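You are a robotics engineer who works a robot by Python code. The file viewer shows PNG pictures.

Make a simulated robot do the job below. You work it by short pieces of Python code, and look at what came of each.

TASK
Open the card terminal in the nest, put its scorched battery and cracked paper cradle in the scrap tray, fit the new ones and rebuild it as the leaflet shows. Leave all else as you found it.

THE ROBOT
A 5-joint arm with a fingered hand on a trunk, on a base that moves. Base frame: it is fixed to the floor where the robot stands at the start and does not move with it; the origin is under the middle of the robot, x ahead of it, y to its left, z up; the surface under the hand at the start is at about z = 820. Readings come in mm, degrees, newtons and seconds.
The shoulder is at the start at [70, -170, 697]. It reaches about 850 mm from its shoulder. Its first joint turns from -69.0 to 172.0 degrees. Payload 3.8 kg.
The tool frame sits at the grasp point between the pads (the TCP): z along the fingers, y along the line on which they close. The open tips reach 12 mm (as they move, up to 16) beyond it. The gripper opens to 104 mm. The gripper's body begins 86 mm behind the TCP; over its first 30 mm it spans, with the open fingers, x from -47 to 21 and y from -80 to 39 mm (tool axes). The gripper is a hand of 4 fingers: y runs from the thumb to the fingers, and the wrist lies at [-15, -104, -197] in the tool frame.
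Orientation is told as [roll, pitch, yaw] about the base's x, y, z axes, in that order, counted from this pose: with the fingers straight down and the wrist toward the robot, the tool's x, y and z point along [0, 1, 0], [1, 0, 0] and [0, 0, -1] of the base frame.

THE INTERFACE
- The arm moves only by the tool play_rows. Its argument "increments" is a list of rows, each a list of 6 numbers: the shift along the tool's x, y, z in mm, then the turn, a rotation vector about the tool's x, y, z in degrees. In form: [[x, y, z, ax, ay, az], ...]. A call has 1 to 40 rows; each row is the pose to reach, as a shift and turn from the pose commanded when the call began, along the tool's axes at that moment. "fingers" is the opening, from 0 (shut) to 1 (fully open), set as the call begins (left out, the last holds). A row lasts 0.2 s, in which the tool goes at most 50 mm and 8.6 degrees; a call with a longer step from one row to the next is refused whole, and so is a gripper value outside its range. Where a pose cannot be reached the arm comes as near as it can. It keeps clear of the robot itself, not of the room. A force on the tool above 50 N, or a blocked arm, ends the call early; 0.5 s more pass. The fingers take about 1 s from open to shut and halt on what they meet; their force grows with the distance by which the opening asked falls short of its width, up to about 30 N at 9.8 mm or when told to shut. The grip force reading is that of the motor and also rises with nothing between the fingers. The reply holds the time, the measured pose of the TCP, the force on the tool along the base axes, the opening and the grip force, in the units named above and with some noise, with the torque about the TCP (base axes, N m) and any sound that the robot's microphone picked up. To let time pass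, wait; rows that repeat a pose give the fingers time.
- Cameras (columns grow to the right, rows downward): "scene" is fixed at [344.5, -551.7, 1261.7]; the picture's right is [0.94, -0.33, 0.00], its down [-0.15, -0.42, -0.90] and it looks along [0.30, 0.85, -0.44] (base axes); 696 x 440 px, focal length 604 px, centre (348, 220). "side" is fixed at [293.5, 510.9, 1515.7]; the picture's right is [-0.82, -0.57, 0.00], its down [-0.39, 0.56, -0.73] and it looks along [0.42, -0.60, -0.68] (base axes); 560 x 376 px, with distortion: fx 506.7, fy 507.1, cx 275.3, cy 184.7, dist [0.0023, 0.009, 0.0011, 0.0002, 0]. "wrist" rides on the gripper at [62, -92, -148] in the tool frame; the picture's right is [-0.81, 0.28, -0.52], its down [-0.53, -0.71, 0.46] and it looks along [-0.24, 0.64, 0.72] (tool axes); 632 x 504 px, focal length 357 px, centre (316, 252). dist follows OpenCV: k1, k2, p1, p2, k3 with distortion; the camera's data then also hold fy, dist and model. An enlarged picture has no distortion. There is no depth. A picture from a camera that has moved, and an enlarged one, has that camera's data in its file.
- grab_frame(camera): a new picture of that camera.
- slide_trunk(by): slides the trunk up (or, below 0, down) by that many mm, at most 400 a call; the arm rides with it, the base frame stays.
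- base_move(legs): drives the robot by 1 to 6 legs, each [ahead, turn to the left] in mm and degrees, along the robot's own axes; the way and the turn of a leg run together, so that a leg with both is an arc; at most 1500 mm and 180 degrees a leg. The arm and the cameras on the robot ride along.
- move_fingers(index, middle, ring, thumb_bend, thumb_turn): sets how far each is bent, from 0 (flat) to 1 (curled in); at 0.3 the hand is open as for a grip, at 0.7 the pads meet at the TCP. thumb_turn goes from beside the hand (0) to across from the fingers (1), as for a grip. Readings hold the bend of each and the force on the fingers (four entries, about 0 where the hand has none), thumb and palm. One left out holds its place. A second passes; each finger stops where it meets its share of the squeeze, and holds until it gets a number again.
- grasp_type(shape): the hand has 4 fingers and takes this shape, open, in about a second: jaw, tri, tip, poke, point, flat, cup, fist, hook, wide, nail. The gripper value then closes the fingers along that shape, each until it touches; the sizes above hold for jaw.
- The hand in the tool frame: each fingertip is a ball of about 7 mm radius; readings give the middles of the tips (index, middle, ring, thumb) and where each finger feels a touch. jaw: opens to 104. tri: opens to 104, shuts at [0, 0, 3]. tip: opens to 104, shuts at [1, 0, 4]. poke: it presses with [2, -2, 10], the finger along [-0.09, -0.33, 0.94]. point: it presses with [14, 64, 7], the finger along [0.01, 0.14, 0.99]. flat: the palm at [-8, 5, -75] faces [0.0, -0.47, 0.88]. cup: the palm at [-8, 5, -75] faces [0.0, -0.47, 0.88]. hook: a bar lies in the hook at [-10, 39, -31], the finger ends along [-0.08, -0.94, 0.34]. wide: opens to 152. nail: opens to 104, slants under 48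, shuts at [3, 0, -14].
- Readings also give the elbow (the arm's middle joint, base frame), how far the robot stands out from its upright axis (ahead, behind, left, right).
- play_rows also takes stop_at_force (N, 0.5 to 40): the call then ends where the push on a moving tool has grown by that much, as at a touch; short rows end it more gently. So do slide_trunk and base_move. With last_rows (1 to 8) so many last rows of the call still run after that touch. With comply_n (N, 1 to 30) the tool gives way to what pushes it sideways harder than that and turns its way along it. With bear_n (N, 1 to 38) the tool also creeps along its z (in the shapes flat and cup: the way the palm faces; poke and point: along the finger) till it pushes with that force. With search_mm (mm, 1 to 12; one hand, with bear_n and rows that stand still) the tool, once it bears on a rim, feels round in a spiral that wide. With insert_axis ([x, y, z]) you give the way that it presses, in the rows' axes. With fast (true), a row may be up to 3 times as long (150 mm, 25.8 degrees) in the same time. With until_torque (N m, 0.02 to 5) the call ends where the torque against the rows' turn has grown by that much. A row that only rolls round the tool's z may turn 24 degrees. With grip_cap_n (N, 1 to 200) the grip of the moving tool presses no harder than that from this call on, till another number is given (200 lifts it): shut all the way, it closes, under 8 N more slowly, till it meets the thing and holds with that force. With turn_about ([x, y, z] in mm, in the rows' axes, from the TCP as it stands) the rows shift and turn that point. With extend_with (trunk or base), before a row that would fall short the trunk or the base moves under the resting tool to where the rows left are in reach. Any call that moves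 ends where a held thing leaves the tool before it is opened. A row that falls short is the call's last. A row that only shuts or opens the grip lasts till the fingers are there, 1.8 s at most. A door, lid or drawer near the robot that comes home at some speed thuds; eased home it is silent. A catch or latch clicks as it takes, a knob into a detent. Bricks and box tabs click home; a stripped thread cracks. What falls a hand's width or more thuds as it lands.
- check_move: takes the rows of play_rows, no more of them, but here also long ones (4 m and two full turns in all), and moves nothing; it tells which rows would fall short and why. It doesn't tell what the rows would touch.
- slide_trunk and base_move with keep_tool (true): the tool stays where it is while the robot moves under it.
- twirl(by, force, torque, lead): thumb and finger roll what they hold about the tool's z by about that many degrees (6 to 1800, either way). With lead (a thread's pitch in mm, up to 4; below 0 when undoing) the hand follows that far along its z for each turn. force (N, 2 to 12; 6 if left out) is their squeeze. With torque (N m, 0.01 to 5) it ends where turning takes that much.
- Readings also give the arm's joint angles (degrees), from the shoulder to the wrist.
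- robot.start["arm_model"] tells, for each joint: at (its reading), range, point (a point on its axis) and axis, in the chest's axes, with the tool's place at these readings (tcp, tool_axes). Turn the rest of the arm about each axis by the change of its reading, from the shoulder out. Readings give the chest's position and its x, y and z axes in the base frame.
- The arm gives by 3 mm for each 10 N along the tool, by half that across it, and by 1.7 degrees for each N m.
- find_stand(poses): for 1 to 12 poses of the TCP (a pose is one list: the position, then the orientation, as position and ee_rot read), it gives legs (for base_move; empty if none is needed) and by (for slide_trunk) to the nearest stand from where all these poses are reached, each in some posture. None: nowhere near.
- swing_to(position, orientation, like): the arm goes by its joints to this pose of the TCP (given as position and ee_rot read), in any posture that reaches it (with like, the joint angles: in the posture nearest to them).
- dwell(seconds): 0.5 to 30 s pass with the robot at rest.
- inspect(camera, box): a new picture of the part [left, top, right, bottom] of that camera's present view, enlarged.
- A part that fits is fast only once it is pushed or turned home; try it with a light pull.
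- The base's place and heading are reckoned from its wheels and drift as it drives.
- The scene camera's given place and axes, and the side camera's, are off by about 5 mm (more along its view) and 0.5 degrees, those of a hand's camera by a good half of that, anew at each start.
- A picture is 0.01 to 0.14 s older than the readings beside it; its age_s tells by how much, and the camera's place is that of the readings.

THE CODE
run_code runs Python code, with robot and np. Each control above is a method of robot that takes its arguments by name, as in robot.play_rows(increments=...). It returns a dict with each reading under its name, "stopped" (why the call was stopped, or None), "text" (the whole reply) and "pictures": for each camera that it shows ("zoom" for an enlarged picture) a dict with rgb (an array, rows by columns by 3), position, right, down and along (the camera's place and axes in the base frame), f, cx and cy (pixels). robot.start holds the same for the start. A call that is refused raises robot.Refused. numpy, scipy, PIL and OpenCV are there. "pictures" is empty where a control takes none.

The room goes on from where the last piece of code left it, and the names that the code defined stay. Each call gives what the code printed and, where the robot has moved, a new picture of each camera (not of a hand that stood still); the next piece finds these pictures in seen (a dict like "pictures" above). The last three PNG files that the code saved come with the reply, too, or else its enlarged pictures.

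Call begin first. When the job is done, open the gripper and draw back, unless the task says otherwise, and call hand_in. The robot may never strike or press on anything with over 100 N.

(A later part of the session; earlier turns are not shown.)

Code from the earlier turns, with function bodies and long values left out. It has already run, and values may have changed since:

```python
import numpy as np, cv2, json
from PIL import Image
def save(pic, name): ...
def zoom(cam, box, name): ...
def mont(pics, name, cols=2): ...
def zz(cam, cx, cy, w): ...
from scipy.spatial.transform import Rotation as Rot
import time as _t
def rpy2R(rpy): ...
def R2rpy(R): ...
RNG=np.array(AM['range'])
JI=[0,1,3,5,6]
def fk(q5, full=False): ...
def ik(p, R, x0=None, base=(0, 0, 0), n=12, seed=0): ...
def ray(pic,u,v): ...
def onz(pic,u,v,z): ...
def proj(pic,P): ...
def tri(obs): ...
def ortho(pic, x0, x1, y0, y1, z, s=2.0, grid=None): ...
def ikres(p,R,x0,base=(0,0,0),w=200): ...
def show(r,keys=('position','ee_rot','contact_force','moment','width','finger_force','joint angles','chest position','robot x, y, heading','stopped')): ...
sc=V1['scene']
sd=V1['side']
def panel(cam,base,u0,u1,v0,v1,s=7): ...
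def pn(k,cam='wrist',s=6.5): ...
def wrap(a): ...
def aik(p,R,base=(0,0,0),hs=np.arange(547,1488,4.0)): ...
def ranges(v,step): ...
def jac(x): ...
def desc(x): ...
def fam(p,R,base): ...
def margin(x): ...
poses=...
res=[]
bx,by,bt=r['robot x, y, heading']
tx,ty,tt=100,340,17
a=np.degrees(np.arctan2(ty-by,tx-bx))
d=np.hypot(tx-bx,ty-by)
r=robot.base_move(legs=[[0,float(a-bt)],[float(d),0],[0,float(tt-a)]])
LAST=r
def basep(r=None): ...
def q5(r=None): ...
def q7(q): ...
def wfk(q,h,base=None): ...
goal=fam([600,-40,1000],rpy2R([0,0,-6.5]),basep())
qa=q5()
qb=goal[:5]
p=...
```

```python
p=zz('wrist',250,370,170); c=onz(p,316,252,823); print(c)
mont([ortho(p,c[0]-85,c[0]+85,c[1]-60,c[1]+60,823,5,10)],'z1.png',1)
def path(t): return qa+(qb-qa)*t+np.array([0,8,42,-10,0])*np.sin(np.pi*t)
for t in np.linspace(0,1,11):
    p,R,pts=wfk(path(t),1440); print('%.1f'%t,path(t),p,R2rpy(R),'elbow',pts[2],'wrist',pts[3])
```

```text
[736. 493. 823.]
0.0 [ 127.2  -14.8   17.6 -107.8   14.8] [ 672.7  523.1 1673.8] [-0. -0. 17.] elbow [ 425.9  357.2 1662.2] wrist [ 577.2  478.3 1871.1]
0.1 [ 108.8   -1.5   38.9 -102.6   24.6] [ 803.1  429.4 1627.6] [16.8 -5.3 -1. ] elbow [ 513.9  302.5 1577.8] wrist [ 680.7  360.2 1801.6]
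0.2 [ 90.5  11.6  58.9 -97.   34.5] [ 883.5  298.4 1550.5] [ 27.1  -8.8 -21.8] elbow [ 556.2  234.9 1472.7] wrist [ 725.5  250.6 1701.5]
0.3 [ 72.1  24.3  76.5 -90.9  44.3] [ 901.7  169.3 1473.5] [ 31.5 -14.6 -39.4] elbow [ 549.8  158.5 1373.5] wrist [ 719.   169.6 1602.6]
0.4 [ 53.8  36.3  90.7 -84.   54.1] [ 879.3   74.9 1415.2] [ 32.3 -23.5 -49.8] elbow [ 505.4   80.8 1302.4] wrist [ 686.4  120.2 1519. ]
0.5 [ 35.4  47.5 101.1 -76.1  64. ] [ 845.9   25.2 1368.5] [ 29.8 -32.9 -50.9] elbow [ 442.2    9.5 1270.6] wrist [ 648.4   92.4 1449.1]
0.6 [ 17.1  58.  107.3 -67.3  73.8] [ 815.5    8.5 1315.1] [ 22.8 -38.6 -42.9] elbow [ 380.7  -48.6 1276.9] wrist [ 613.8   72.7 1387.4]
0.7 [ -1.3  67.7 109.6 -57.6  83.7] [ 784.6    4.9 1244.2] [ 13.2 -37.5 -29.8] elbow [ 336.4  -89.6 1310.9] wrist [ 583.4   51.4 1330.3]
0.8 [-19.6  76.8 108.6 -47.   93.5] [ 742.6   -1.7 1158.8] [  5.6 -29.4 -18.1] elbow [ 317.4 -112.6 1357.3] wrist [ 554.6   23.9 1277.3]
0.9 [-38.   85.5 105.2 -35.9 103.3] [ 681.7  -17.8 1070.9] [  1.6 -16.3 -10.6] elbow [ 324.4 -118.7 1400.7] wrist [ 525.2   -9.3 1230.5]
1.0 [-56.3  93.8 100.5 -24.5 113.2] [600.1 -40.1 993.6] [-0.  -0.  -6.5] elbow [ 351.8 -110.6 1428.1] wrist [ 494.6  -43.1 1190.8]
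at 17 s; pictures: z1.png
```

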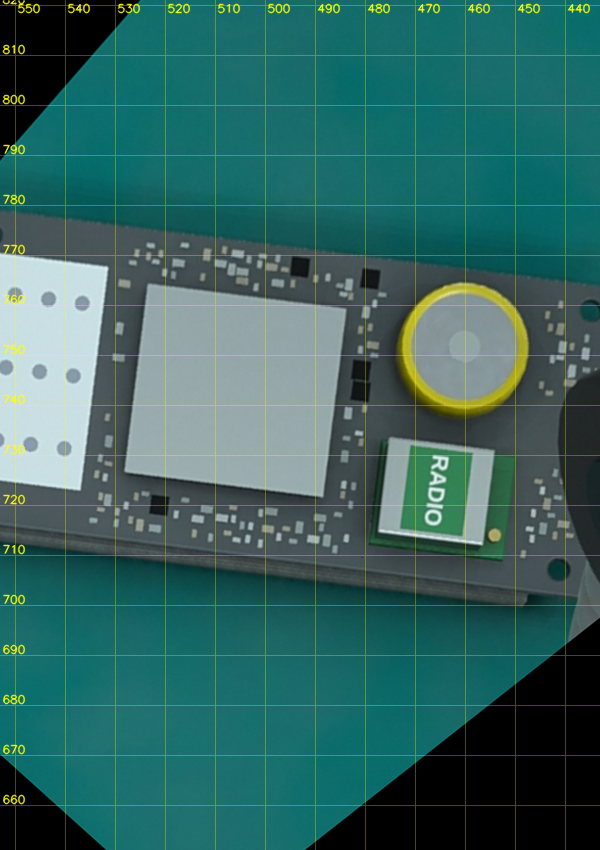

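```python
def do(r,quiet=False):
    global LAST
    LAST=r
    if not quiet or r.get('stopped'): show(r)
    for l in r['text'].split('\n'):
        if l.lower().startswith(('sound','heard','microphone')) or 'click' in l or 'thud' in l or 'short' in l: print('   >>',l)
    return r
do(robot.slide_trunk(by=400)); do(robot.slide_trunk(by=1440-LAST['chest position'][2]))
for t in (0.15,0.3,0.5,0.7,0.85,1.0):
    q=path(t); p,R,_=wfk(q,1440)
    do(robot.swing_to(position=[float(a) for a in p],orientation=[float(a) for a in R2rpy(R)],like=q7(q)))
    if LAST['stopped'] or np.abs(q5()-q).max()>15: print('deviates',q); break
print(LAST['text'])
```

```text
position [672.8, 523.1, 1460.2] | ee_rot [0.0, 0.1, 17.2] | contact_force [-0.3, 0.7, -0.8] | moment [0.0, 0.01, 0.04] | width 103.4 | finger_force 0.0 | joint [127.1, -14.9, 0.0, 17.8, 0.0, -107.9, 14.9] | chest [102.1, 344.1, 1226.2] | robot [103.7, 342.3, 17.3] | stopped None
position [672.6, 523.2, 1674.0] | ee_rot [0.0, 0.0, 17.2] | contact_force [-0.1, 1.6, 0.1] | moment [0.0, 0.01, 0.01] | width 103.4 | finger_force 0.0 | joint [127.2, -14.8, 0.0, 17.7, 0.0, -107.9, 14.8] | chest [102.7, 343.3, 1438.4] | robot [103.7, 342.3, 17.3] | stopped None
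position [853.5, 365.8, 1589.6] | ee_rot [22.8, -7.1, -11.4] | contact_force [-0.5, -0.2, 0.2] | moment [0.0, 0.01, 0.02] | width 104.0 | finger_force 0.1 | joint [99.9, 5.2, 0.0, 48.8, 0.0, -99.6, 29.4] | chest [103.0, 343.3, 1438.5] | robot [103.7, 342.3, 17.3] | stopped None
position [903.5, 168.7, 1473.3] | ee_rot [31.4, -14.6, -39.2] | contact_force [-0.7, 0.2, 0.3] | moment [-0.01, -0.02, -0.03] | width 104.0 | finger_force 0.1 | joint [72.5, 24.2, 0.0, 75.9, 0.0, -90.7, 44.0] | chest [102.9, 343.5, 1438.5] | robot [103.7, 342.3, 17.3] | stopped None
position [846.5, 25.3, 1368.4] | ee_rot [29.9, -33.1, -50.9] | contact_force [-0.2, 0.0, 0.0] | moment [0.0, -0.04, -0.03] | width 104.0 | finger_force 0.0 | joint [35.7, 47.5, 0.0, 101.0, 0.0, -76.2, 63.8] | chest [102.9, 343.1, 1438.5] | robot [103.7, 342.3, 17.3] | stopped None
position [785.9, 3.6, 1245.4] | ee_rot [13.6, -37.6, -29.8] | contact_force [0.2, -0.2, 0.2] | moment [0.01, 0.0, -0.02] | width 104.0 | finger_force 0.1 | joint [-1.5, 68.2, 0.0, 109.5, 0.0, -57.2, 84.4] | chest [102.8, 343.0, 1438.5] | robot [103.7, 342.3, 17.3] | stopped None
position [716.5, -10.2, 1113.3] | ee_rot [3.4, -23.2, -13.9] | contact_force [0.0, 0.1, -0.7] | moment [0.0, -0.02, -0.06] | width 104.0 | finger_force 0.1 | joint [-29.2, 82.0, 0.0, 107.0, 0.0, -41.2, 99.5] | chest [102.9, 343.0, 1438.5] | robot [103.7, 342.3, 17.3] | stopped None
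position [601.1, -41.2, 993.0] | ee_rot [0.1, -0.1, -6.2] | contact_force [0.0, 0.1, -0.1] | moment [0.0, -0.01, -0.01] | width 104.0 | finger_force 0.0 | joint [-56.0, 93.5, 0.0, 100.3, 0.0, -24.1, 112.5] | chest [102.6, 342.3, 1440.6] | robot [103.7, 342.3, 17.3] | stopped None
time: 36.9
position: [601.1, -41.2, 993.0]
ee_rot: [0.1, -0.1, -6.2]
contact_force: [0.0, 0.1, -0.1]
moment: [0.0, -0.01, -0.01]
width: 104.0
finger_force: 0.0
shape: jaw
bend: [0.3, 0.3, 0.3, 0.3, 0.97]
finger forces: [0.0, 0.0, 0.0, 0.0, 0.1, 0.1]
fingertips: [[6.2, 58.2, 3.1], [-10.8, 58.8, 4.2], [-28.2, 58.7, 0.2], [0.3, -58.7, 1.4]]
joint angles: [-56.0, 93.5, 0.0, 100.3, 0.0, -24.1, 112.5]
elbow: [350.5, -108.4, 1429.0]
trunk travel left (down, up): [-892.0, 48.0]
robot x, y, heading: [103.7, 342.3, 17.3]
stands out: [433.0, 272.0, 309.0, 576.0]
chest position: [102.6, 342.3, 1440.6]
chest axes: [[0.9558, 0.2939, 0.0], [-0.2939, 0.9558, 0.0004], [0.0001, -0.0003, 1.0]]
at 37 s; pictures: scene, wrist, side
```

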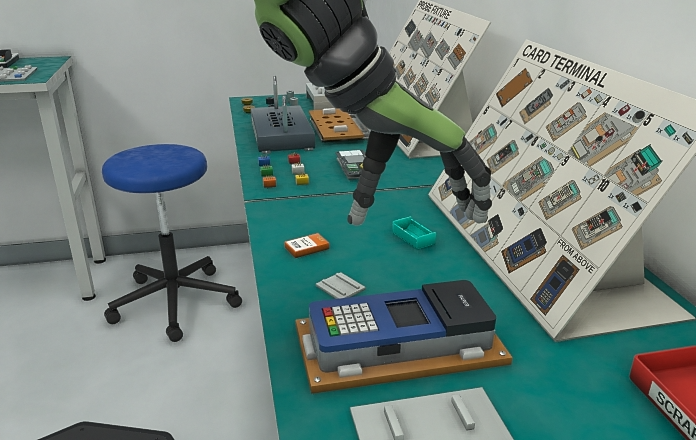

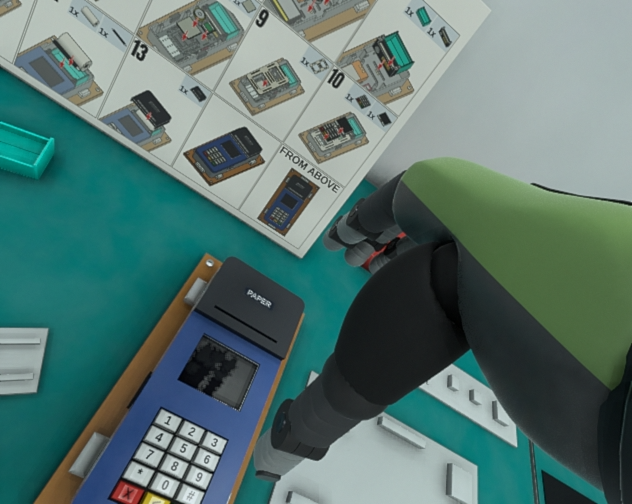

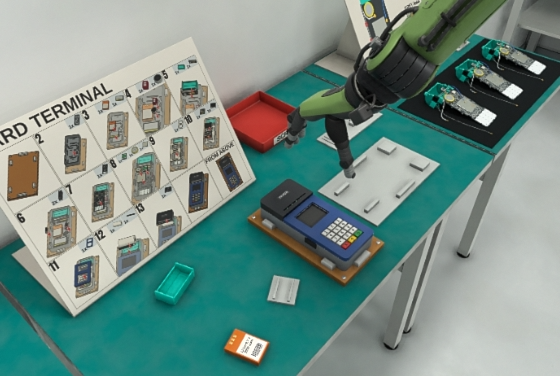

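```python
def cur(r=None):
    r=r or LAST
    return np.array(r['position'],float), rpy2R(r['ee_rot'])
def mkrows(p0,Ra,p1,Rb,step=20,rstep=5,n=None):
    dp=Ra.T@(np.array(p1)-p0); rv=np.degrees(Rot.from_matrix(Ra.T@Rb).as_rotvec())
    n=n or int(max(1,np.ceil(np.linalg.norm(dp)/step),np.ceil(np.linalg.norm(rv)/rstep)))
    return [[float(a) for a in np.r_[dp,rv]*(k+1)/n] for k in range(n)]
p0,Ra=cur()
for d,yw in [([0,0,-120],-6.5),([0,0,100],-6.5),([100,0,0],-6.5),([-100,0,0],-6.5),([0,-200,0],-6.5),([0,0,0],83.5)]:
    print(d,yw,robot.check_move(increments=mkrows(p0,Ra,p0+d,rpy2R([0,0,yw]),10))['text'])
```

```text
[0, 0, -120] -6.5 would fall short: row 1, 2, 3, 4, 5, 6, 7, 8, 9, 10, 11, 12, 13 (row 1: the arm can't take that pose from this posture; short by 9.0 mm and 0.0 degrees; no clear posture reaches the last pose from here; it does with the tool turned by [19.0, -24.0, 0.0] degrees about the base axes; with extend_with the robot looks for a place from which the rows are in reach)
fingertips at the last pose, as now bent (base frame): [[660.0, -42.0, 870.0], [659.0, -59.0, 869.0], [657.0, -76.0, 873.0], [543.0, -34.0, 871.0]]
[0, 0, 100] -6.5 would fall short: row 1, 2, 3, 4, 5, 6, 7, 8, 9, 10 (row 1: the arm can't take that pose from this posture; short by 10.0 mm and 0.0 degrees; no clear posture reaches the last pose from here; with extend_with the robot looks for a place from which the rows are in reach)
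fingertips at the last pose, as now bent (base frame): [[660.0, -42.0, 1090.0], [659.0, -59.0, 1089.0], [657.0, -76.0, 1093.0], [543.0, -34.0, 1091.0]]
[100, 0, 0] -6.5 would fall short: row 1, 2, 3, 4, 5, 6, 7, 8, 9, 10, 11 (row 1: the arm can't take that pose from this posture; short by 7.0 mm and 0.0 degrees; the last pose is in reach with the trunk moved by -50.0 mm; with extend_with the robot looks for a place from which the rows are in reach)
fingertips at the last pose, as now bent (base frame): [[760.0, -42.0, 990.0], [759.0, -59.0, 989.0], [757.0, -76.0, 993.0], [643.0, -35.0, 991.0]]
[-100, 0, 0] -6.5 would fall short: row 1, 2, 3, 4, 5, 6, 7, 8, 9, 10, 11 (row 1: the arm can't take that pose from this posture; short by 7.0 mm and 0.0 degrees; no clear posture reaches the last pose from here; with extend_with the robot looks for a place from which the rows are in reach)
fingertips at the last pose, as now bent (base frame): [[560.0, -41.0, 990.0], [559.0, -58.0, 989.0], [557.0, -75.0, 993.0], [443.0, -34.0, 991.0]]
[0, -200, 0] -6.5 would fall short: row 2, 3, 4, 5, 6, 7, 8, 9, 10, 11, 12, 13, 14, 17, 18, 19, 20, 21 (row 2: the arm can't take that pose from this posture; short by 10.0 mm and 0.0 degrees; no clear posture reaches the last pose from here; with extend_with the robot looks for a place from which the rows are in reach)
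fingertips at the last pose, as now bent (base frame): [[659.0, -242.0, 990.0], [658.0, -259.0, 989.0], [656.0, -276.0, 993.0], [542.0, -234.0, 991.0]]
[0, 0, 0] 83.5 would fall short: row 7, 8, 9, 10, 11, 12, 13, 14, 15, 16, 17, 18 (row 7: the arm can't take that pose from this posture; short by 1.0 mm and 5.0 degrees; no clear posture reaches the last pose from here; with extend_with the robot looks for a place from which the rows are in reach)
fingertips at the last pose, as now bent (base frame): [[602.0, 17.0, 990.0], [619.0, 16.0, 989.0], [636.0, 14.0, 993.0], [595.0, -100.0, 991.0]]
at 37 s; pictures: scene, wrist, side
```

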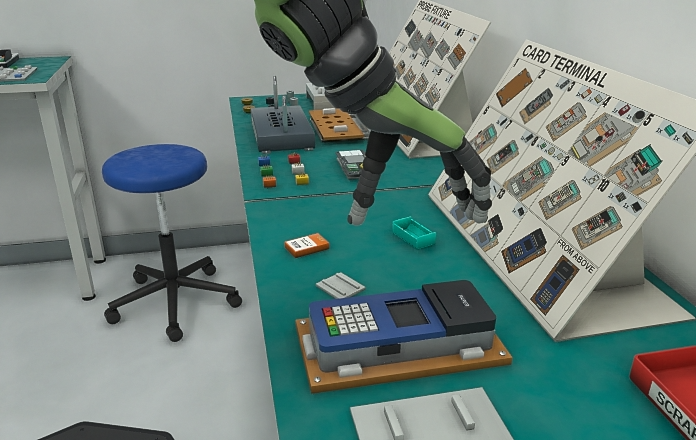

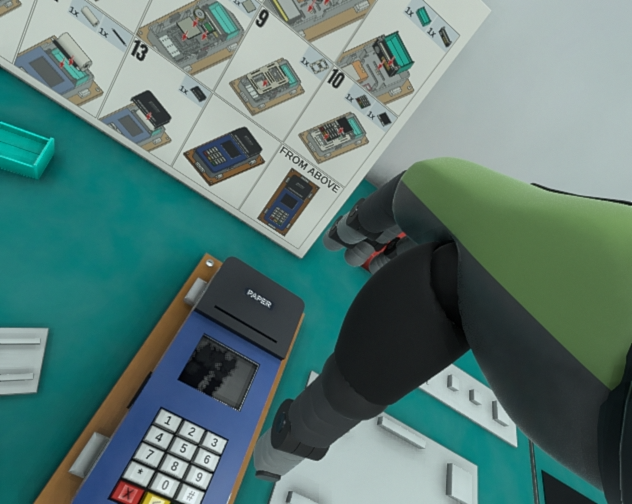

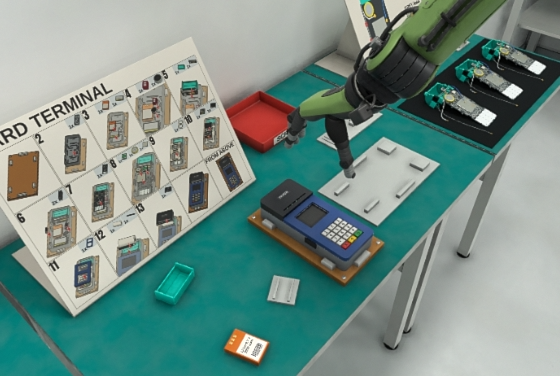

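```python
def rel(d,n=None,hold=1,**kw):
    p0,Ra=cur()
    rows=mkrows(p0,Ra,p0+np.array(d,float),Ra,5,n=n); rows+= [rows[-1]]*hold
    return do(robot.play_rows(increments=rows,**kw))
rel([0,0,-10]); print(LAST['text'][-300:])
rel([0,0,-20]); rel([0,0,-20]); rel([0,0,30]); rel([20,0,0]); rel([0,20,0]); print(LAST['text'])
```

```text
position [601.1, -41.3, 992.9] | ee_rot [0.0, -0.1, -6.2] | contact_force [-0.8, 0.2, -0.4] | moment [-0.03, -0.03, 0.03] | width 104.0 | finger_force 0.1 | joint [-56.1, 93.5, 0.0, 100.2, 0.0, -24.1, 112.6] | chest [102.7, 342.4, 1440.5] | robot [103.7, 342.3, 17.3] | stopped None
   >> out of reach, approached as far as the arm can: row 1 (row 1: the arm can't take that pose from this posture; short by 5.0 mm and 0.0 degrees)
 a turn about the tool's z of: [10.0, 0.0]
trunk travel left (down, up): [-892.0, 48.0]
robot x, y, heading: [103.7, 342.3, 17.3]
stands out: [433.0, 272.0, 309.0, 577.0]
chest position: [102.7, 342.4, 1440.5]
chest axes: [[0.9558, 0.2939, -0.0001], [-0.2939, 0.9558, 0.0003], [0.0001, -0.0003, 1.0]]
position [600.8, -42.3, 992.2] | ee_rot [0.0, -0.1, -6.2] | contact_force [0.4, 0.6, 0.2] | moment [0.02, 0.01, -0.03] | width 104.0 | finger_force 0.1 | joint [-56.0, 93.2, 0.0, 100.3, 0.0, -24.1, 112.3] | chest [102.6, 342.4, 1440.5] | robot [103.7, 342.3, 17.3] | stopped None
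   >> out of reach, approached as far as the arm can: row 1 (row 1: the arm can't take that pose from this posture; short by 5.0 mm and 0.0 degrees)
position [599.2, -41.7, 993.2] | ee_rot [0.0, -0.2, -6.2] | contact_force [-0.8, -0.6, 0.7] | moment [0.0, -0.02, -0.03] | width 104.0 | finger_force 0.0 | joint [-55.9, 93.0, 0.0, 100.3, 0.0, -24.2, 112.1] | chest [102.6, 342.4, 1440.5] | robot [103.7, 342.3, 17.3] | stopped None
   >> out of reach, approached as far as the arm can: row 1 (row 1: the arm can't take that pose from this posture; short by 5.0 mm and 0.0 degrees)
position [600.9, -42.2, 991.6] | ee_rot [0.0, -0.1, -6.2] | contact_force [-0.5, 0.0, -0.1] | moment [0.02, -0.01, 0.02] | width 104.0 | finger_force 0.1 | joint [-56.0, 93.2, 0.0, 100.3, 0.0, -24.2, 112.2] | chest [103.0, 343.9, 1439.8] | robot [103.7, 342.3, 17.3] | stopped None
   >> out of reach, approached as far as the arm can: row 1 (row 1: the arm can't take that pose from this posture; short by 5.0 mm and 0.0 degrees)
position [604.7, -42.2, 994.4] | ee_rot [0.0, -0.1, -6.3] | contact_force [0.2, 0.1, 0.0] | moment [0.03, 0.02, -0.02] | width 104.0 | finger_force 0.0 | joint [-56.2, 94.3, 0.0, 99.8, 0.0, -23.7, 113.4] | chest [103.1, 344.1, 1439.6] | robot [103.7, 342.3, 17.3] | stopped None
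   >> out of reach, approached as far as the arm can: row 2 (row 2: the arm can't take that pose from this posture; short by 6.0 mm and 0.0 degrees)
position [603.7, -32.9, 995.8] | ee_rot [0.1, 0.4, -6.3] | contact_force [0.3, -0.3, -0.3] | moment [-0.03, -0.01, -0.01] | width 104.0 | finger_force 0.0 | joint [-57.0, 95.8, 0.0, 101.5, 0.0, -25.2, 115.1] | chest [103.0, 344.0, 1439.7] | robot [103.7, 342.3, 17.3] | stopped None
   >> out of reach, approached as far as the arm can: row 3 (row 3: the arm can't take that pose from this posture; short by 6.0 mm and 0.0 degrees)
time: 40.7
position: [603.7, -32.9, 995.8]
ee_rot: [0.1, 0.4, -6.3]
contact_force: [0.3, -0.3, -0.3]
moment: [-0.03, -0.01, -0.01]
width: 104.0
finger_force: 0.0
shape: jaw
bend: [0.3, 0.3, 0.3, 0.3, 0.97]
finger forces: [0.1, 0.1, 0.0, 0.1, 0.0, 0.0]
fingertips: [[6.2, 58.2, 3.1], [-10.8, 58.8, 4.2], [-28.2, 58.7, 0.2], [0.3, -58.7, 1.4]]
joint angles: [-57.0, 95.8, 0.0, 101.5, 0.0, -25.2, 115.1]
elbow: [360.5, -108.5, 1431.3]
out of reach, approached as far as the arm can: row 3 (row 3: the arm can't take that pose from this posture; short by 6.0 mm and 0.0 degrees)
joints allow a turn about the tool's z of: [10.0, 0.0]
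trunk travel left (down, up): [-892.0, 48.0]
robot x, y, heading: [103.7, 342.3, 17.3]
stands out: [438.0, 272.0, 309.0, 569.0]
chest position: [103.0, 344.0, 1439.7]
chest axes: [[0.9558, 0.2939, -0.0002], [-0.2939, 0.9558, 0.0002], [0.0003, -0.0002, 1.0]]
at 41 s; pictures: scene, wrist, side
```

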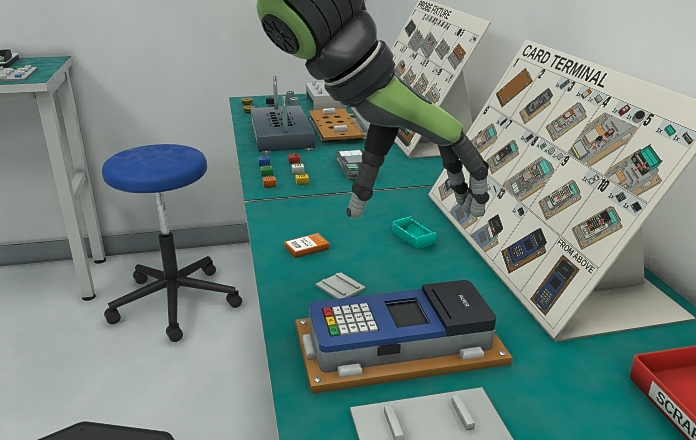

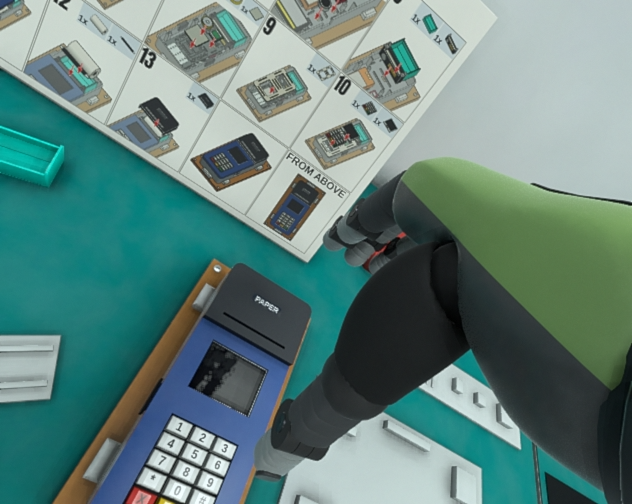

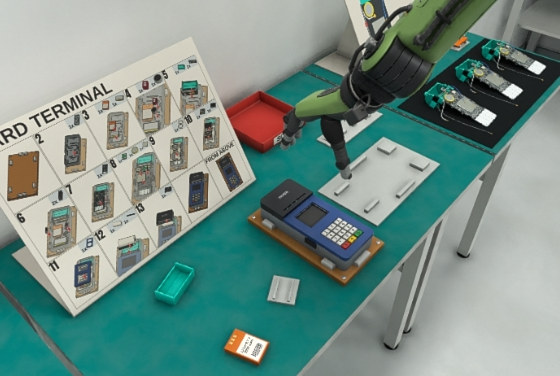

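```python
import re
LO=RNG[JI,0]; HI=RNG[JI,1]
def solve(p,R,x0,base):
    Rb=Rot.from_euler('z',base[2],degrees=True).as_matrix()
    pl=Rb.T@(np.array(p,float)-np.array([base[0],base[1],0])); Rl=Rb.T@R
    x=np.array(x0,float)
    for it in range(30):
        pp,RR=fk(x[:5]); e=np.r_[pl-pp-[0,0,x[5]],np.degrees(Rot.from_matrix(Rl@RR.T).as_rotvec())]
        if np.abs(e).max()<1e-3: return x
        d=np.linalg.solve(jac(x),e); m=np.abs(d[:5]).max()
        x=x+d*min(1,12/max(m,1e-9))
    return None
def cmdtips():
    t=robot.check_move(increments=[[0,0,0,0,0,0]])['text']
    return t
print(cmdtips())
p0,Ra=cur(); print(p0+np.array(LAST['fingertips'])@Ra.T)
print(robot.check_move(increments=[[0,0,0,0,0,0]]).keys())
def fkerr(r=None):
    r=r or LAST
    p,R,_=wfk(q5(r),r['chest position'][2],basep(r)); pm,Rm=cur(r)
    return np.r_[pm-p,np.degrees(Rot.from_matrix(Rm@R.T).as_rotvec())]
np.set_printoptions(precision=2,suppress=True,linewidth=180)
print(fkerr())
for by in (-20,-20,-5,-2,-1,-1,1,1,2,5):
    a=cur()[0]; do(robot.slide_trunk(by=by),True); print(by,cur()[0],cur()[0]-a,LAST['ee_rot'],LAST['chest position'],q5(),fkerr()[:3],cmdtips()[-28:])
```

```text
every row is in reach
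fingertips at the last pose, as now bent (base frame): [[662.0, -33.0, 993.0], [661.0, -50.0, 992.0], [659.0, -67.0, 996.0], [545.0, -26.0, 994.0]]
[[662.2 -33.1 992.3]
 [660.9 -50.1 991.2]
 [658.9 -67.4 995.1]
 [545.4 -26.2 994.8]]
dict_keys(['stopped', 'text', 'every row is in reach', 'fingertips at the last pose, as now bent (base frame)', 'pictures'])
[-0.2  -0.57 -0.65  0.02  0.11 -0.04]
-20 [602.3 -31.1 977.4] [ -1.4   1.8 -18.4] [0.2, 0.4, -6.3] [102.6, 344.2, 1419.5] [-57.   95.8 101.5 -25.1 115.2] [-1.1  0.6  1.2] 6.0], [545.0, -26.0, 974.0]]
-20 [601.6 -31.9 957.4] [ -0.7  -0.8 -20. ] [0.1, 0.3, -6.3] [100.9, 344.3, 1400.2] [-57.   95.7 101.5 -25.2 115.1] [0.27 0.28 0.77] 6.0], [545.0, -26.0, 954.0]]
-5 [602.1 -32.1 951.5] [ 0.5 -0.2 -5.9] [0.2, 0.3, -6.4] [101.4, 343.4, 1395.4] [-57.   95.7 101.4 -25.1 115.1] [ 0.06  1.44 -0.31] 1.0], [545.0, -26.0, 949.0]]
-2 [603.3 -31.6 950.7] [ 1.2  0.5 -0.8] [0.2, 0.3, -6.4] [103.5, 343.1, 1393.7] [-57.   95.9 101.5 -25.2 115.3] [-1.62  1.35 -0.1 ] 9.0], [545.0, -26.0, 947.0]]
-1 [603.1 -32.  948.2] [-0.2 -0.4 -2.5] [0.2, 0.5, -6.4] [101.8, 344.1, 1391.4] [-57.   95.8 101.5 -25.2 115.1] [0.4  0.23 0.05] 8.0], [545.0, -26.0, 946.0]]
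-1 [602.5 -31.3 947.1] [-0.6  0.7 -1.1] [0.1, 0.3, -6.2] [102.8, 343.4, 1390.6] [-57.   95.8 101.4 -25.1 115.1] [-1.41  2.08 -0.23] 7.0], [545.0, -26.0, 945.0]]
1 [602.8 -33.2 946.6] [ 0.3 -1.9 -0.5] [0.1, 0.3, -6.2] [101.9, 343.9, 1390.7] [-57.   95.7 101.4 -25.1 115. ] [ 0.29 -0.11 -0.5 ] 8.0], [545.0, -26.0, 946.0]]
1 [602.9 -32.  949.6] [0.1 1.2 3. ] [0.1, 0.3, -6.1] [102.3, 343.7, 1393.3] [-57.   95.7 101.5 -25.2 115. ] [ 0.2   0.84 -0.11] 9.0], [545.0, -26.0, 947.0]]
2 [603.1 -33.2 950.9] [ 0.2 -1.2  1.3] [0.2, 0.3, -6.2] [103.0, 344.1, 1394.5] [-57.   95.7 101.5 -25.1 115. ] [-0.18 -1.12  0.05] 1.0], [545.0, -26.0, 949.0]]
5 [602.4 -33.5 955. ] [-0.7 -0.3  4.1] [0.1, 0.3, -6.1] [100.7, 343.3, 1400.4] [-57.   95.7 101.4 -25.1 115. ] [ 1.09  0.19 -1.8 ] 6.0], [545.0, -26.0, 954.0]]
at 48 s; pictures: scene, wrist, side
```

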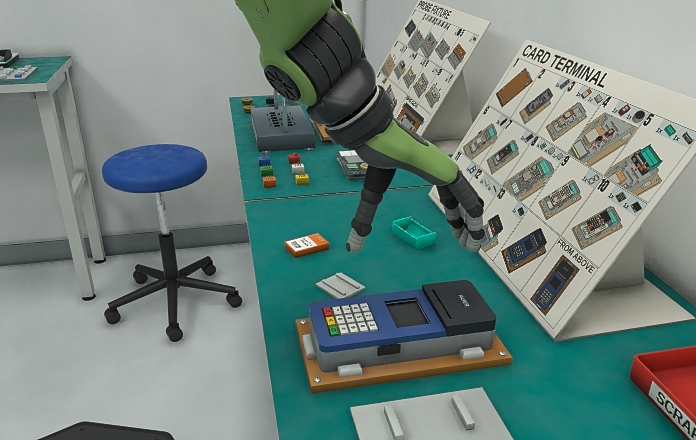

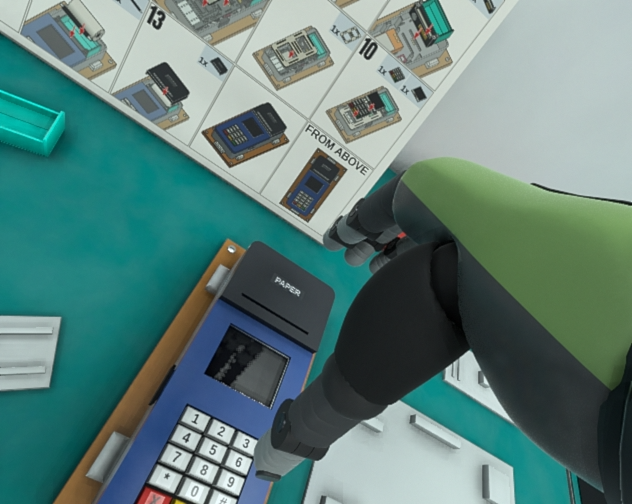

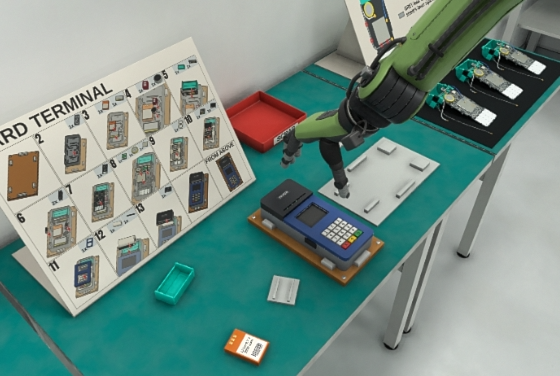

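```python
KEYF='fingertips at the last pose, as now bent (base frame)'
def getcmd():
    tips=np.array(LAST['fingertips']); A=[];B=[]
    for d in ([0,0,0],[0.37,0.41,0.29],[700.2,0.1,0.6],[-700.7,0.8,0.2],[0.6,700.4,0.8],[0.3,-700.9,0.5]):
        B+=list(robot.check_move(increments=[list(d)+[0,0,0]])[KEYF]); A+=list(tips+d)
    A=np.array(A);B=np.array(B); R=Rot.align_vectors(B-B.mean(0),A-A.mean(0))[0].as_matrix()
    return B.mean(0)-R@A.mean(0),R
t=_t.time(); CP,CR=getcmd(); print(CP,R2rpy(CR),_t.time()-t)
BASE=(102.5,343.5,17.1)
def xcmd(): return solve(CP,CR,np.r_[q5(),LAST['chest position'][2]],BASE)
print(xcmd(),q5(),LAST['chest position'])
def gray(p): return cv2.cvtColor(np.asarray(p['rgb']),cv2.COLOR_RGB2GRAY).astype(np.float32)
def track(g0,g1,u,v,h=30,s=80):
    u=int(u);v=int(v)
    T=g0[max(0,v-h):v+h,max(0,u-h):u+h]; x0=max(0,u-h-s); y0=max(0,v-h-s); I=g1[y0:v+h+s,x0:u+h+s]
    m=cv2.matchTemplate(I,T,cv2.TM_CCOEFF_NORMED); _,mx,_,(i,j)=cv2.minMaxLoc(m)
    sub=lambda a,b,c: 0.5*(a-c)/(a-2*b+c) if a-2*b+c<0 else 0
    du=sub(*m[j,i-1:i+2]) if 0<i<m.shape[1]-1 else 0; dv=sub(*m[j-1:j+2,i]) if 0<j<m.shape[0]-1 else 0
    return x0+i+du-max(0,u-h), y0+j+dv-max(0,v-h), mx
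def trunk(by,quiet=True,**kw):
    global CP,CR
    r=do(robot.slide_trunk(by=float(by),**kw),quiet)
    if r['stopped']: CP,CR=getcmd()
    else: CP=CP+[0,0,by]
    return r
def plan(p,R,step=15,rstep=4,n=None):
    x=xcmd(); h0=x[5]; dp=np.array(p,float)-CP; rv=Rot.from_matrix(R@CR.T).as_rotvec()
    n=n or int(max(1,np.ceil(np.linalg.norm(dp[:2])/step),np.ceil(np.degrees(np.linalg.norm(rv))/rstep)))
    out=[]
    for k in range(1,n+1):
        pk=CP+np.r_[dp[:2],0]*k/n; Rk=Rot.from_rotvec(rv*k/n).as_matrix()@CR
        x=solve(pk,Rk,x,BASE)
        if x is None or (x[:5]<LO-1).any() or (x[:5]>HI+1).any(): raise Exception('unreachable at %s %s %s'%(pk,R2rpy(Rk),x))
        out.append((pk+[0,0,h0-x[5]],Rk,x.copy()))
    return out
def play(poses,hold=1,quiet=True,**kw):
    global CP,CR
    for i in range(0,len(poses),38):
        ch=poses[i:i+38]
        rows=[[float(a) for a in np.r_[CR.T@(q[0]-CP),np.degrees(Rot.from_matrix(CR.T@q[1]).as_rotvec())]] for q in ch]
        r=do(robot.play_rows(increments=rows+[rows[-1]]*hold,**kw),quiet)
        if r['stopped'] or 'out of reach' in r['text']: CP,CR=getcmd(); return r
        CP,CR=ch[-1][0].copy(),ch[-1][1].copy()
    return r
def look2(): return zz('scene',356,242,116),zz('side',342,188,93)
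a0,b0=look2(); mont([a0,b0],'z1.png')
```

```text
[603.24 -32.52 956.08] [ 0.07  0.15 -6.43] 2.5440518856048584
[ -56.88   95.61  101.7   -25.56  115.02 1399.19] [-57.   95.7 101.4 -25.1 115. ] [100.7, 343.3, 1400.4]
at 48 s; pictures: scene, wrist, side, z1.png
```

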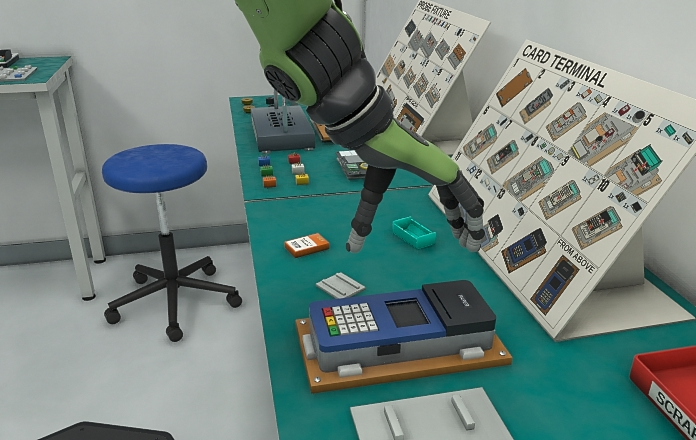

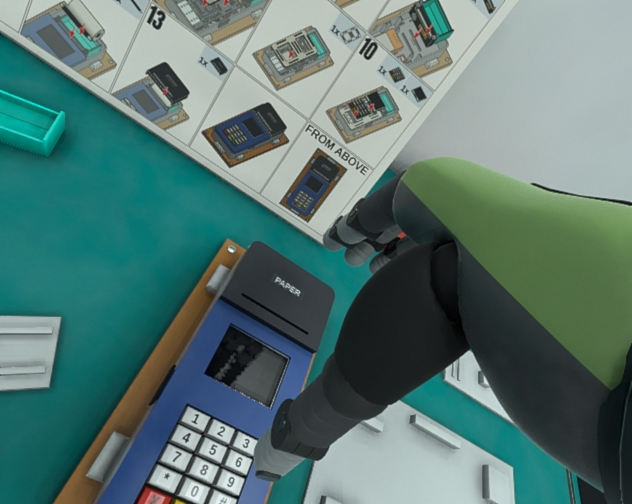

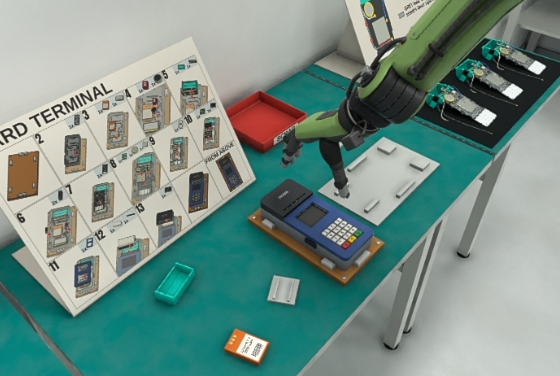

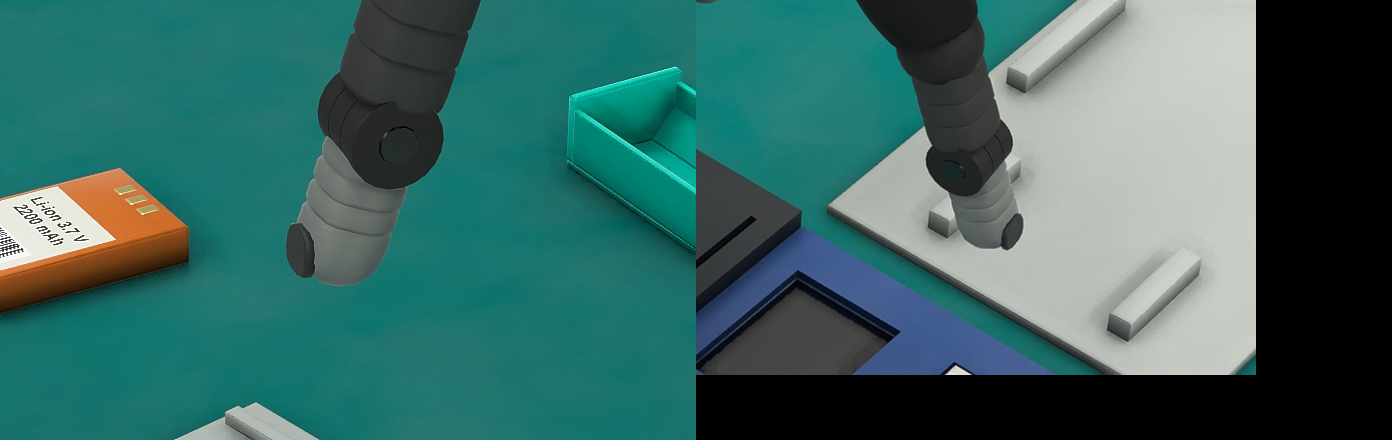

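```python
ga,gb=gray(a0),gray(b0)
P0=tri([(a0,385,170),(b0,268,185)])[0]
ua=proj(a0,P0); ub=proj(b0,P0); C0=CP.copy(); T0=tri([(a0,385,170),(b0,268,185)])[0]
def meas(tag):
    a,b=look2(); d1=track(ga,gray(a),385,170,40,100); d2=track(gb,gray(b),268,180,22,80)
    P=tri([(a,385+d1[0],170+d1[1]),(b,268+d2[0],185+d2[1])])[0]
    print(tag,'cmd',CP-C0,'cam',P-T0,'err',P-T0-(CP-C0),'read',cur()[0]-C0)
meas('0')
for by in (-1,-1,-1,1,1,-5,6): trunk(by); meas('t%d'%by)
for d in ([1,0,0],[1,0,0],[-1,0,0],[-1,0,0],[0,1,0],[0,1,0],[0,-1,0],[0,-1,0],[5,5,0],[-10,-10,0],[5,5,0]):
    play(plan(CP+d,CR),hold=2); meas(str(d))
print(getcmd()[0],CP)
```

```text
0 cmd [0. 0. 0.] cam [ 0.    0.01 -0.  ] err [ 0.    0.01 -0.  ] read [-0.84 -0.98 -1.08]
t-1 cmd [ 0.  0. -1.] cam [ 0.24 -0.06 -0.35] err [ 0.24 -0.06  0.65] read [-0.54 -0.98 -1.18]
t-1 cmd [ 0.  0. -2.] cam [ 0.54  0.06 -2.03] err [ 0.54  0.06 -0.03] read [ 0.66  0.42 -1.38]
t-1 cmd [ 0.  0. -3.] cam [-0.28  0.56 -3.55] err [-0.28  0.56 -0.55] read [-0.14  0.12 -3.58]
t1 cmd [ 0.  0. -2.] cam [ 0.1   0.04 -2.53] err [ 0.1   0.04 -0.53] read [-0.14 -0.28 -3.08]
t1 cmd [ 0.  0. -1.] cam [ 0.25 -0.05 -0.8 ] err [ 0.25 -0.05  0.2 ] read [-1.74 -0.08 -0.98]
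t-5 cmd [ 0.  0. -6.] cam [ 0.48 -0.22 -6.42] err [ 0.48 -0.22 -0.42] read [ 0.26 -0.68 -6.88]
t6 cmd [0. 0. 0.] cam [-0.01 -0.04 -0.2 ] err [-0.01 -0.04 -0.2 ] read [-0.14 -0.48 -0.08]
[1, 0, 0] cmd [1.   0.   0.53] cam [0.73 0.67 0.49] err [-0.27  0.67 -0.04] read [-0.74  0.42  1.32]
[1, 0, 0] cmd [2.   0.   1.06] cam [2.35 0.16 0.31] err [ 0.35  0.16 -0.74] read [1.96 0.12 1.12]
[-1, 0, 0] cmd [1.   0.   0.53] cam [1.25 0.33 0.05] err [ 0.25  0.33 -0.48] read [-0.04  0.72  0.82]
[-1, 0, 0] cmd [ 0.  0. -0.] cam [ 0.49  0.54 -0.31] err [ 0.49  0.54 -0.31] read [-0.84  1.32 -0.88]
[0, 1, 0] cmd [0.   1.   0.28] cam [0.04 1.72 0.59] err [0.04 0.72 0.31] read [-0.24  1.42 -0.58]
[0, 1, 0] cmd [0.   2.   0.57] cam [0.28 2.18 0.71] err [0.28 0.18 0.15] read [-0.14  1.82 -0.48]
[0, -1, 0] cmd [0.   1.   0.28] cam [0.1  1.71 0.51] err [0.1  0.71 0.23] read [-0.24  1.22 -0.68]
[0, -1, 0] cmd [ 0.  0. -0.] cam [0.09 0.25 0.25] err [0.09 0.25 0.25] read [-0.94  0.12  0.82]
[5, 5, 0] cmd [5.   5.   3.96] cam [5.1  5.44 4.29] err [0.1  0.44 0.33] read [3.36 4.92 4.32]
[-10, -10, 0] cmd [-5.   -5.   -4.15] cam [-5.13 -4.04 -4.26] err [-0.13  0.96 -0.1 ] read [-4.64 -4.18 -4.48]
[5, 5, 0] cmd [ 0.  0. -0.] cam [0.02 0.83 0.39] err [0.02 0.83 0.39] read [-0.54 -0.18  0.32]
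[603.24 -32.56 956.21] [603.24 -32.52 956.08]
at 60 s; pictures: scene, wrist, side, 172_zoom.png, 174_zoom.png, 175_zoom.png
```

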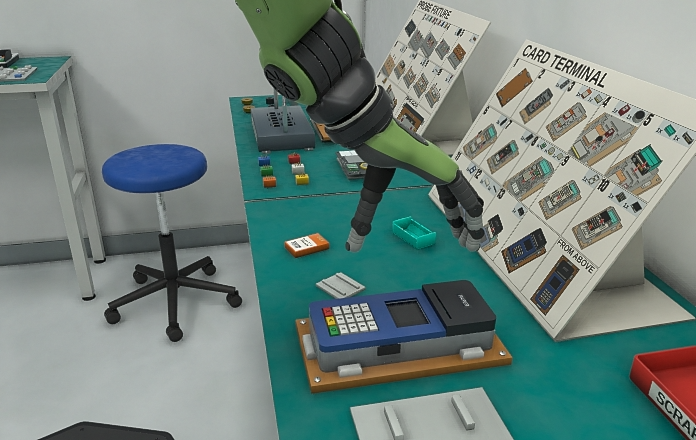

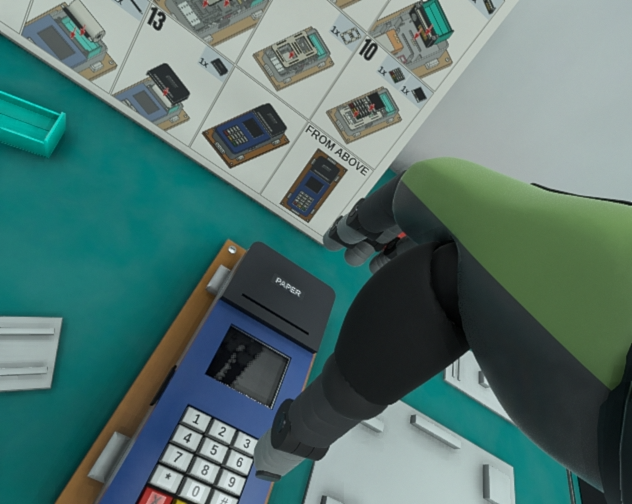

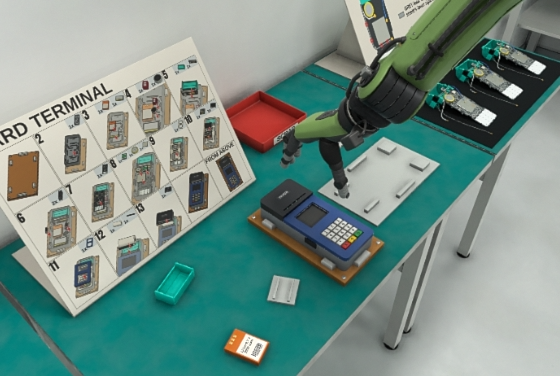

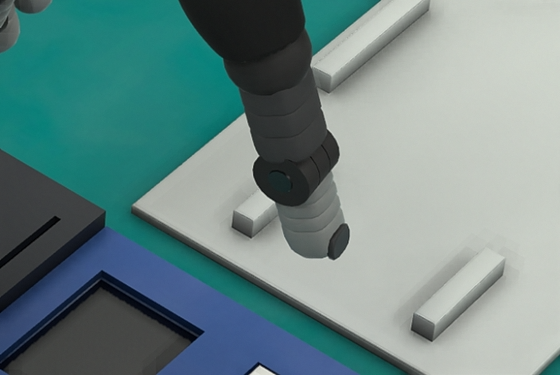

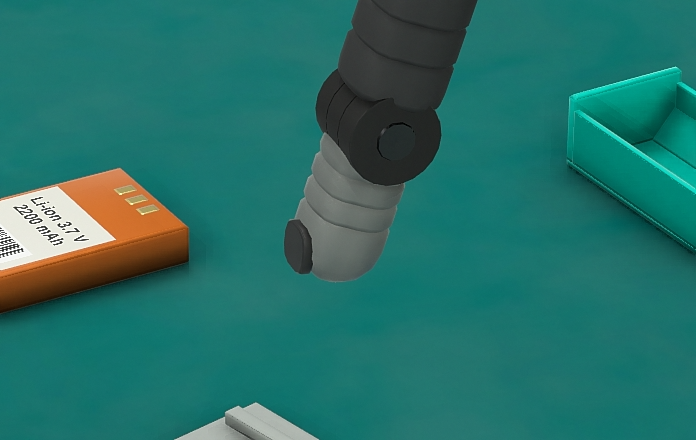

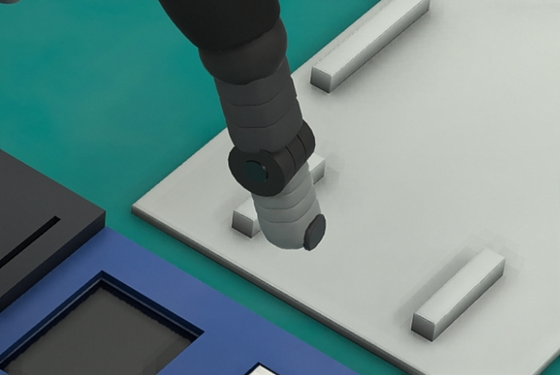

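```python
HMAX=1484
def goto(p,rpy,zmin=None,step=15,rstep=4,hold=1,quiet=False,**kw):
    """sideways with the arm (never below zmin), then up/down with the trunk"""
    R=rpy2R(rpy) if np.ndim(rpy)==1 else rpy
    p=np.array(p,float)
    if zmin is None: zmin=min(CP[2],p[2])
    for it in range(12):
        pl=plan(p,R,step,rstep); zs=np.array([q[0][2] for q in pl]); h=xcmd()[5]
        # longest piece that stays in a band of 45 mm
        k=len(pl)
        while k>1 and np.ptp(np.r_[CP[2],zs[:k]])>45: k-=1
        lo=min(CP[2],zs[:k].min()); up=zmin-lo
        if up>0.3 or (up<-20 and k<len(pl)):
            up=min(up,HMAX-h)
            if abs(up)>0.2:
                r=trunk(up,**kw)
                if r['stopped']: return r
                pl=[(q[0]+[0,0,up],q[1],q[2]) for q in pl]
        r=play(pl[:k],hold=hold,**kw)
        if r['stopped'] or 'out of reach' in r['text']: return r
        if k==len(pl): break
    dz=min(p[2]-CP[2],HMAX-xcmd()[5])
    if abs(dz)>0.15: r=trunk(dz,**kw)
    if not quiet: print('at',CP,R2rpy(CR),'read',LAST['position'],LAST['ee_rot'],'F',LAST['contact_force'],'q',xcmd().round(0))
    return r
def blank():
    Image.fromarray(np.zeros((8,8,3),np.uint8)).save('z0.png')
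CAL=[]
def calshot():
    r=do(robot.dwell(seconds=0.5),True)
    w=robot.grab_frame(camera='wrist')['pictures']['wrist']
    CAL.append(dict(w=w,CP=CP.copy(),CR=CR.copy(),p=cur()[0],R=cur()[1],tips=np.array(r['fingertips'])))
calshot()
for p,o in [((600,-130,960),(0,0,-6.5)),((550,-100,980),(0,0,-6.5)),((560,40,960),(0,0,-6.5)),((620,60,930),(0,0,10)),((600,-100,980),(12,0,10)),((560,-80,980),(0,10,25)),((600,-80,980),(0,0,50)),((620,-60,980),(0,0,83.5)),((640,-20,940),(0,0,83.5)),((640,40,960),(-10,0,70))]:
    try: goto(p,o,zmin=935)
    except Exception as e: print(e); continue
    calshot()
mont([cv2.resize(c['w']['rgb'],None,fx=.5,fy=.5) for c in CAL],'z1.png',4)
```

```text
at [ 600. -130.  960.] [ 0.   0.  -6.5] read [599.3, -130.6, 959.7] [0.2, -0.1, -6.3] F [-0.8, -0.1, 0.1] q [ -55.   88.   83.   -7.  107. 1418.]
at [ 550. -100.  980.] [ 0.   0.  -6.5] read [550.1, -100.2, 981.5] [0.2, -0.1, -6.3] F [0.8, 0.6, -0.2] q [ -52.   77.   90.  -15.   95. 1477.]
at [560.  40. 960.] [ 0.   0.  -6.5] read [559.8, 40.7, 959.7] [0.1, -0.2, -6.2] F [0.1, -1.2, 0.7] q [ -57.   95.  119.  -43.  114. 1390.]
at [620.  60. 930.] [ 0.  0. 10.] read [619.9, 60.9, 928.9] [0.0, 0.2, 10.2] F [-0.3, -0.3, 0.1] q [ -54.  106.  111.  -25.  111. 1333.]
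at [ 600. -100.  980.] [12.  0. 10.] read [599.0, -99.6, 979.7] [11.7, 0.0, 10.1] F [1.1, -0.1, 0.2] q [ -52.   87.   75.   21.  100. 1416.]
at [560. -80. 980.] [ 0. 10. 25.] read [559.0, -80.0, 980.2] [0.0, 10.0, 24.9] F [-0.3, -0.1, -0.6] q [ -63.   96.   85.    9.   89. 1449.]
at [600. -80. 980.] [ 0.  0. 50.] read [599.6, -81.2, 980.6] [0.1, -0.3, 50.1] F [0.7, -0.3, 0.3] q [ -56.   96.   72.   37.   69. 1392.]
at [620. -60. 980.] [ 0.   0.  83.5] read [619.0, -59.6, 983.4] [0.1, -0.1, 83.4] F [-0.8, 0.8, 0.1] q [ -60.  109.   62.   64.   52. 1323.]
at [640. -20. 940.] [ 0.   0.  83.5] read [639.3, -18.5, 940.7] [0.1, -0.1, 83.4] F [0.1, -1.4, 0.0] q [ -57.  113.   67.   59.   57. 1270.]
at [640.  40. 960.] [-10.   0.  70.] read [638.3, 39.8, 960.9] [-9.9, 0.0, 70.4] F [0.0, 0.3, -0.1] q [ -52.  106.   91.   24.   58. 1338.]
at 104 s; pictures: scene, wrist, side, z1.png
```

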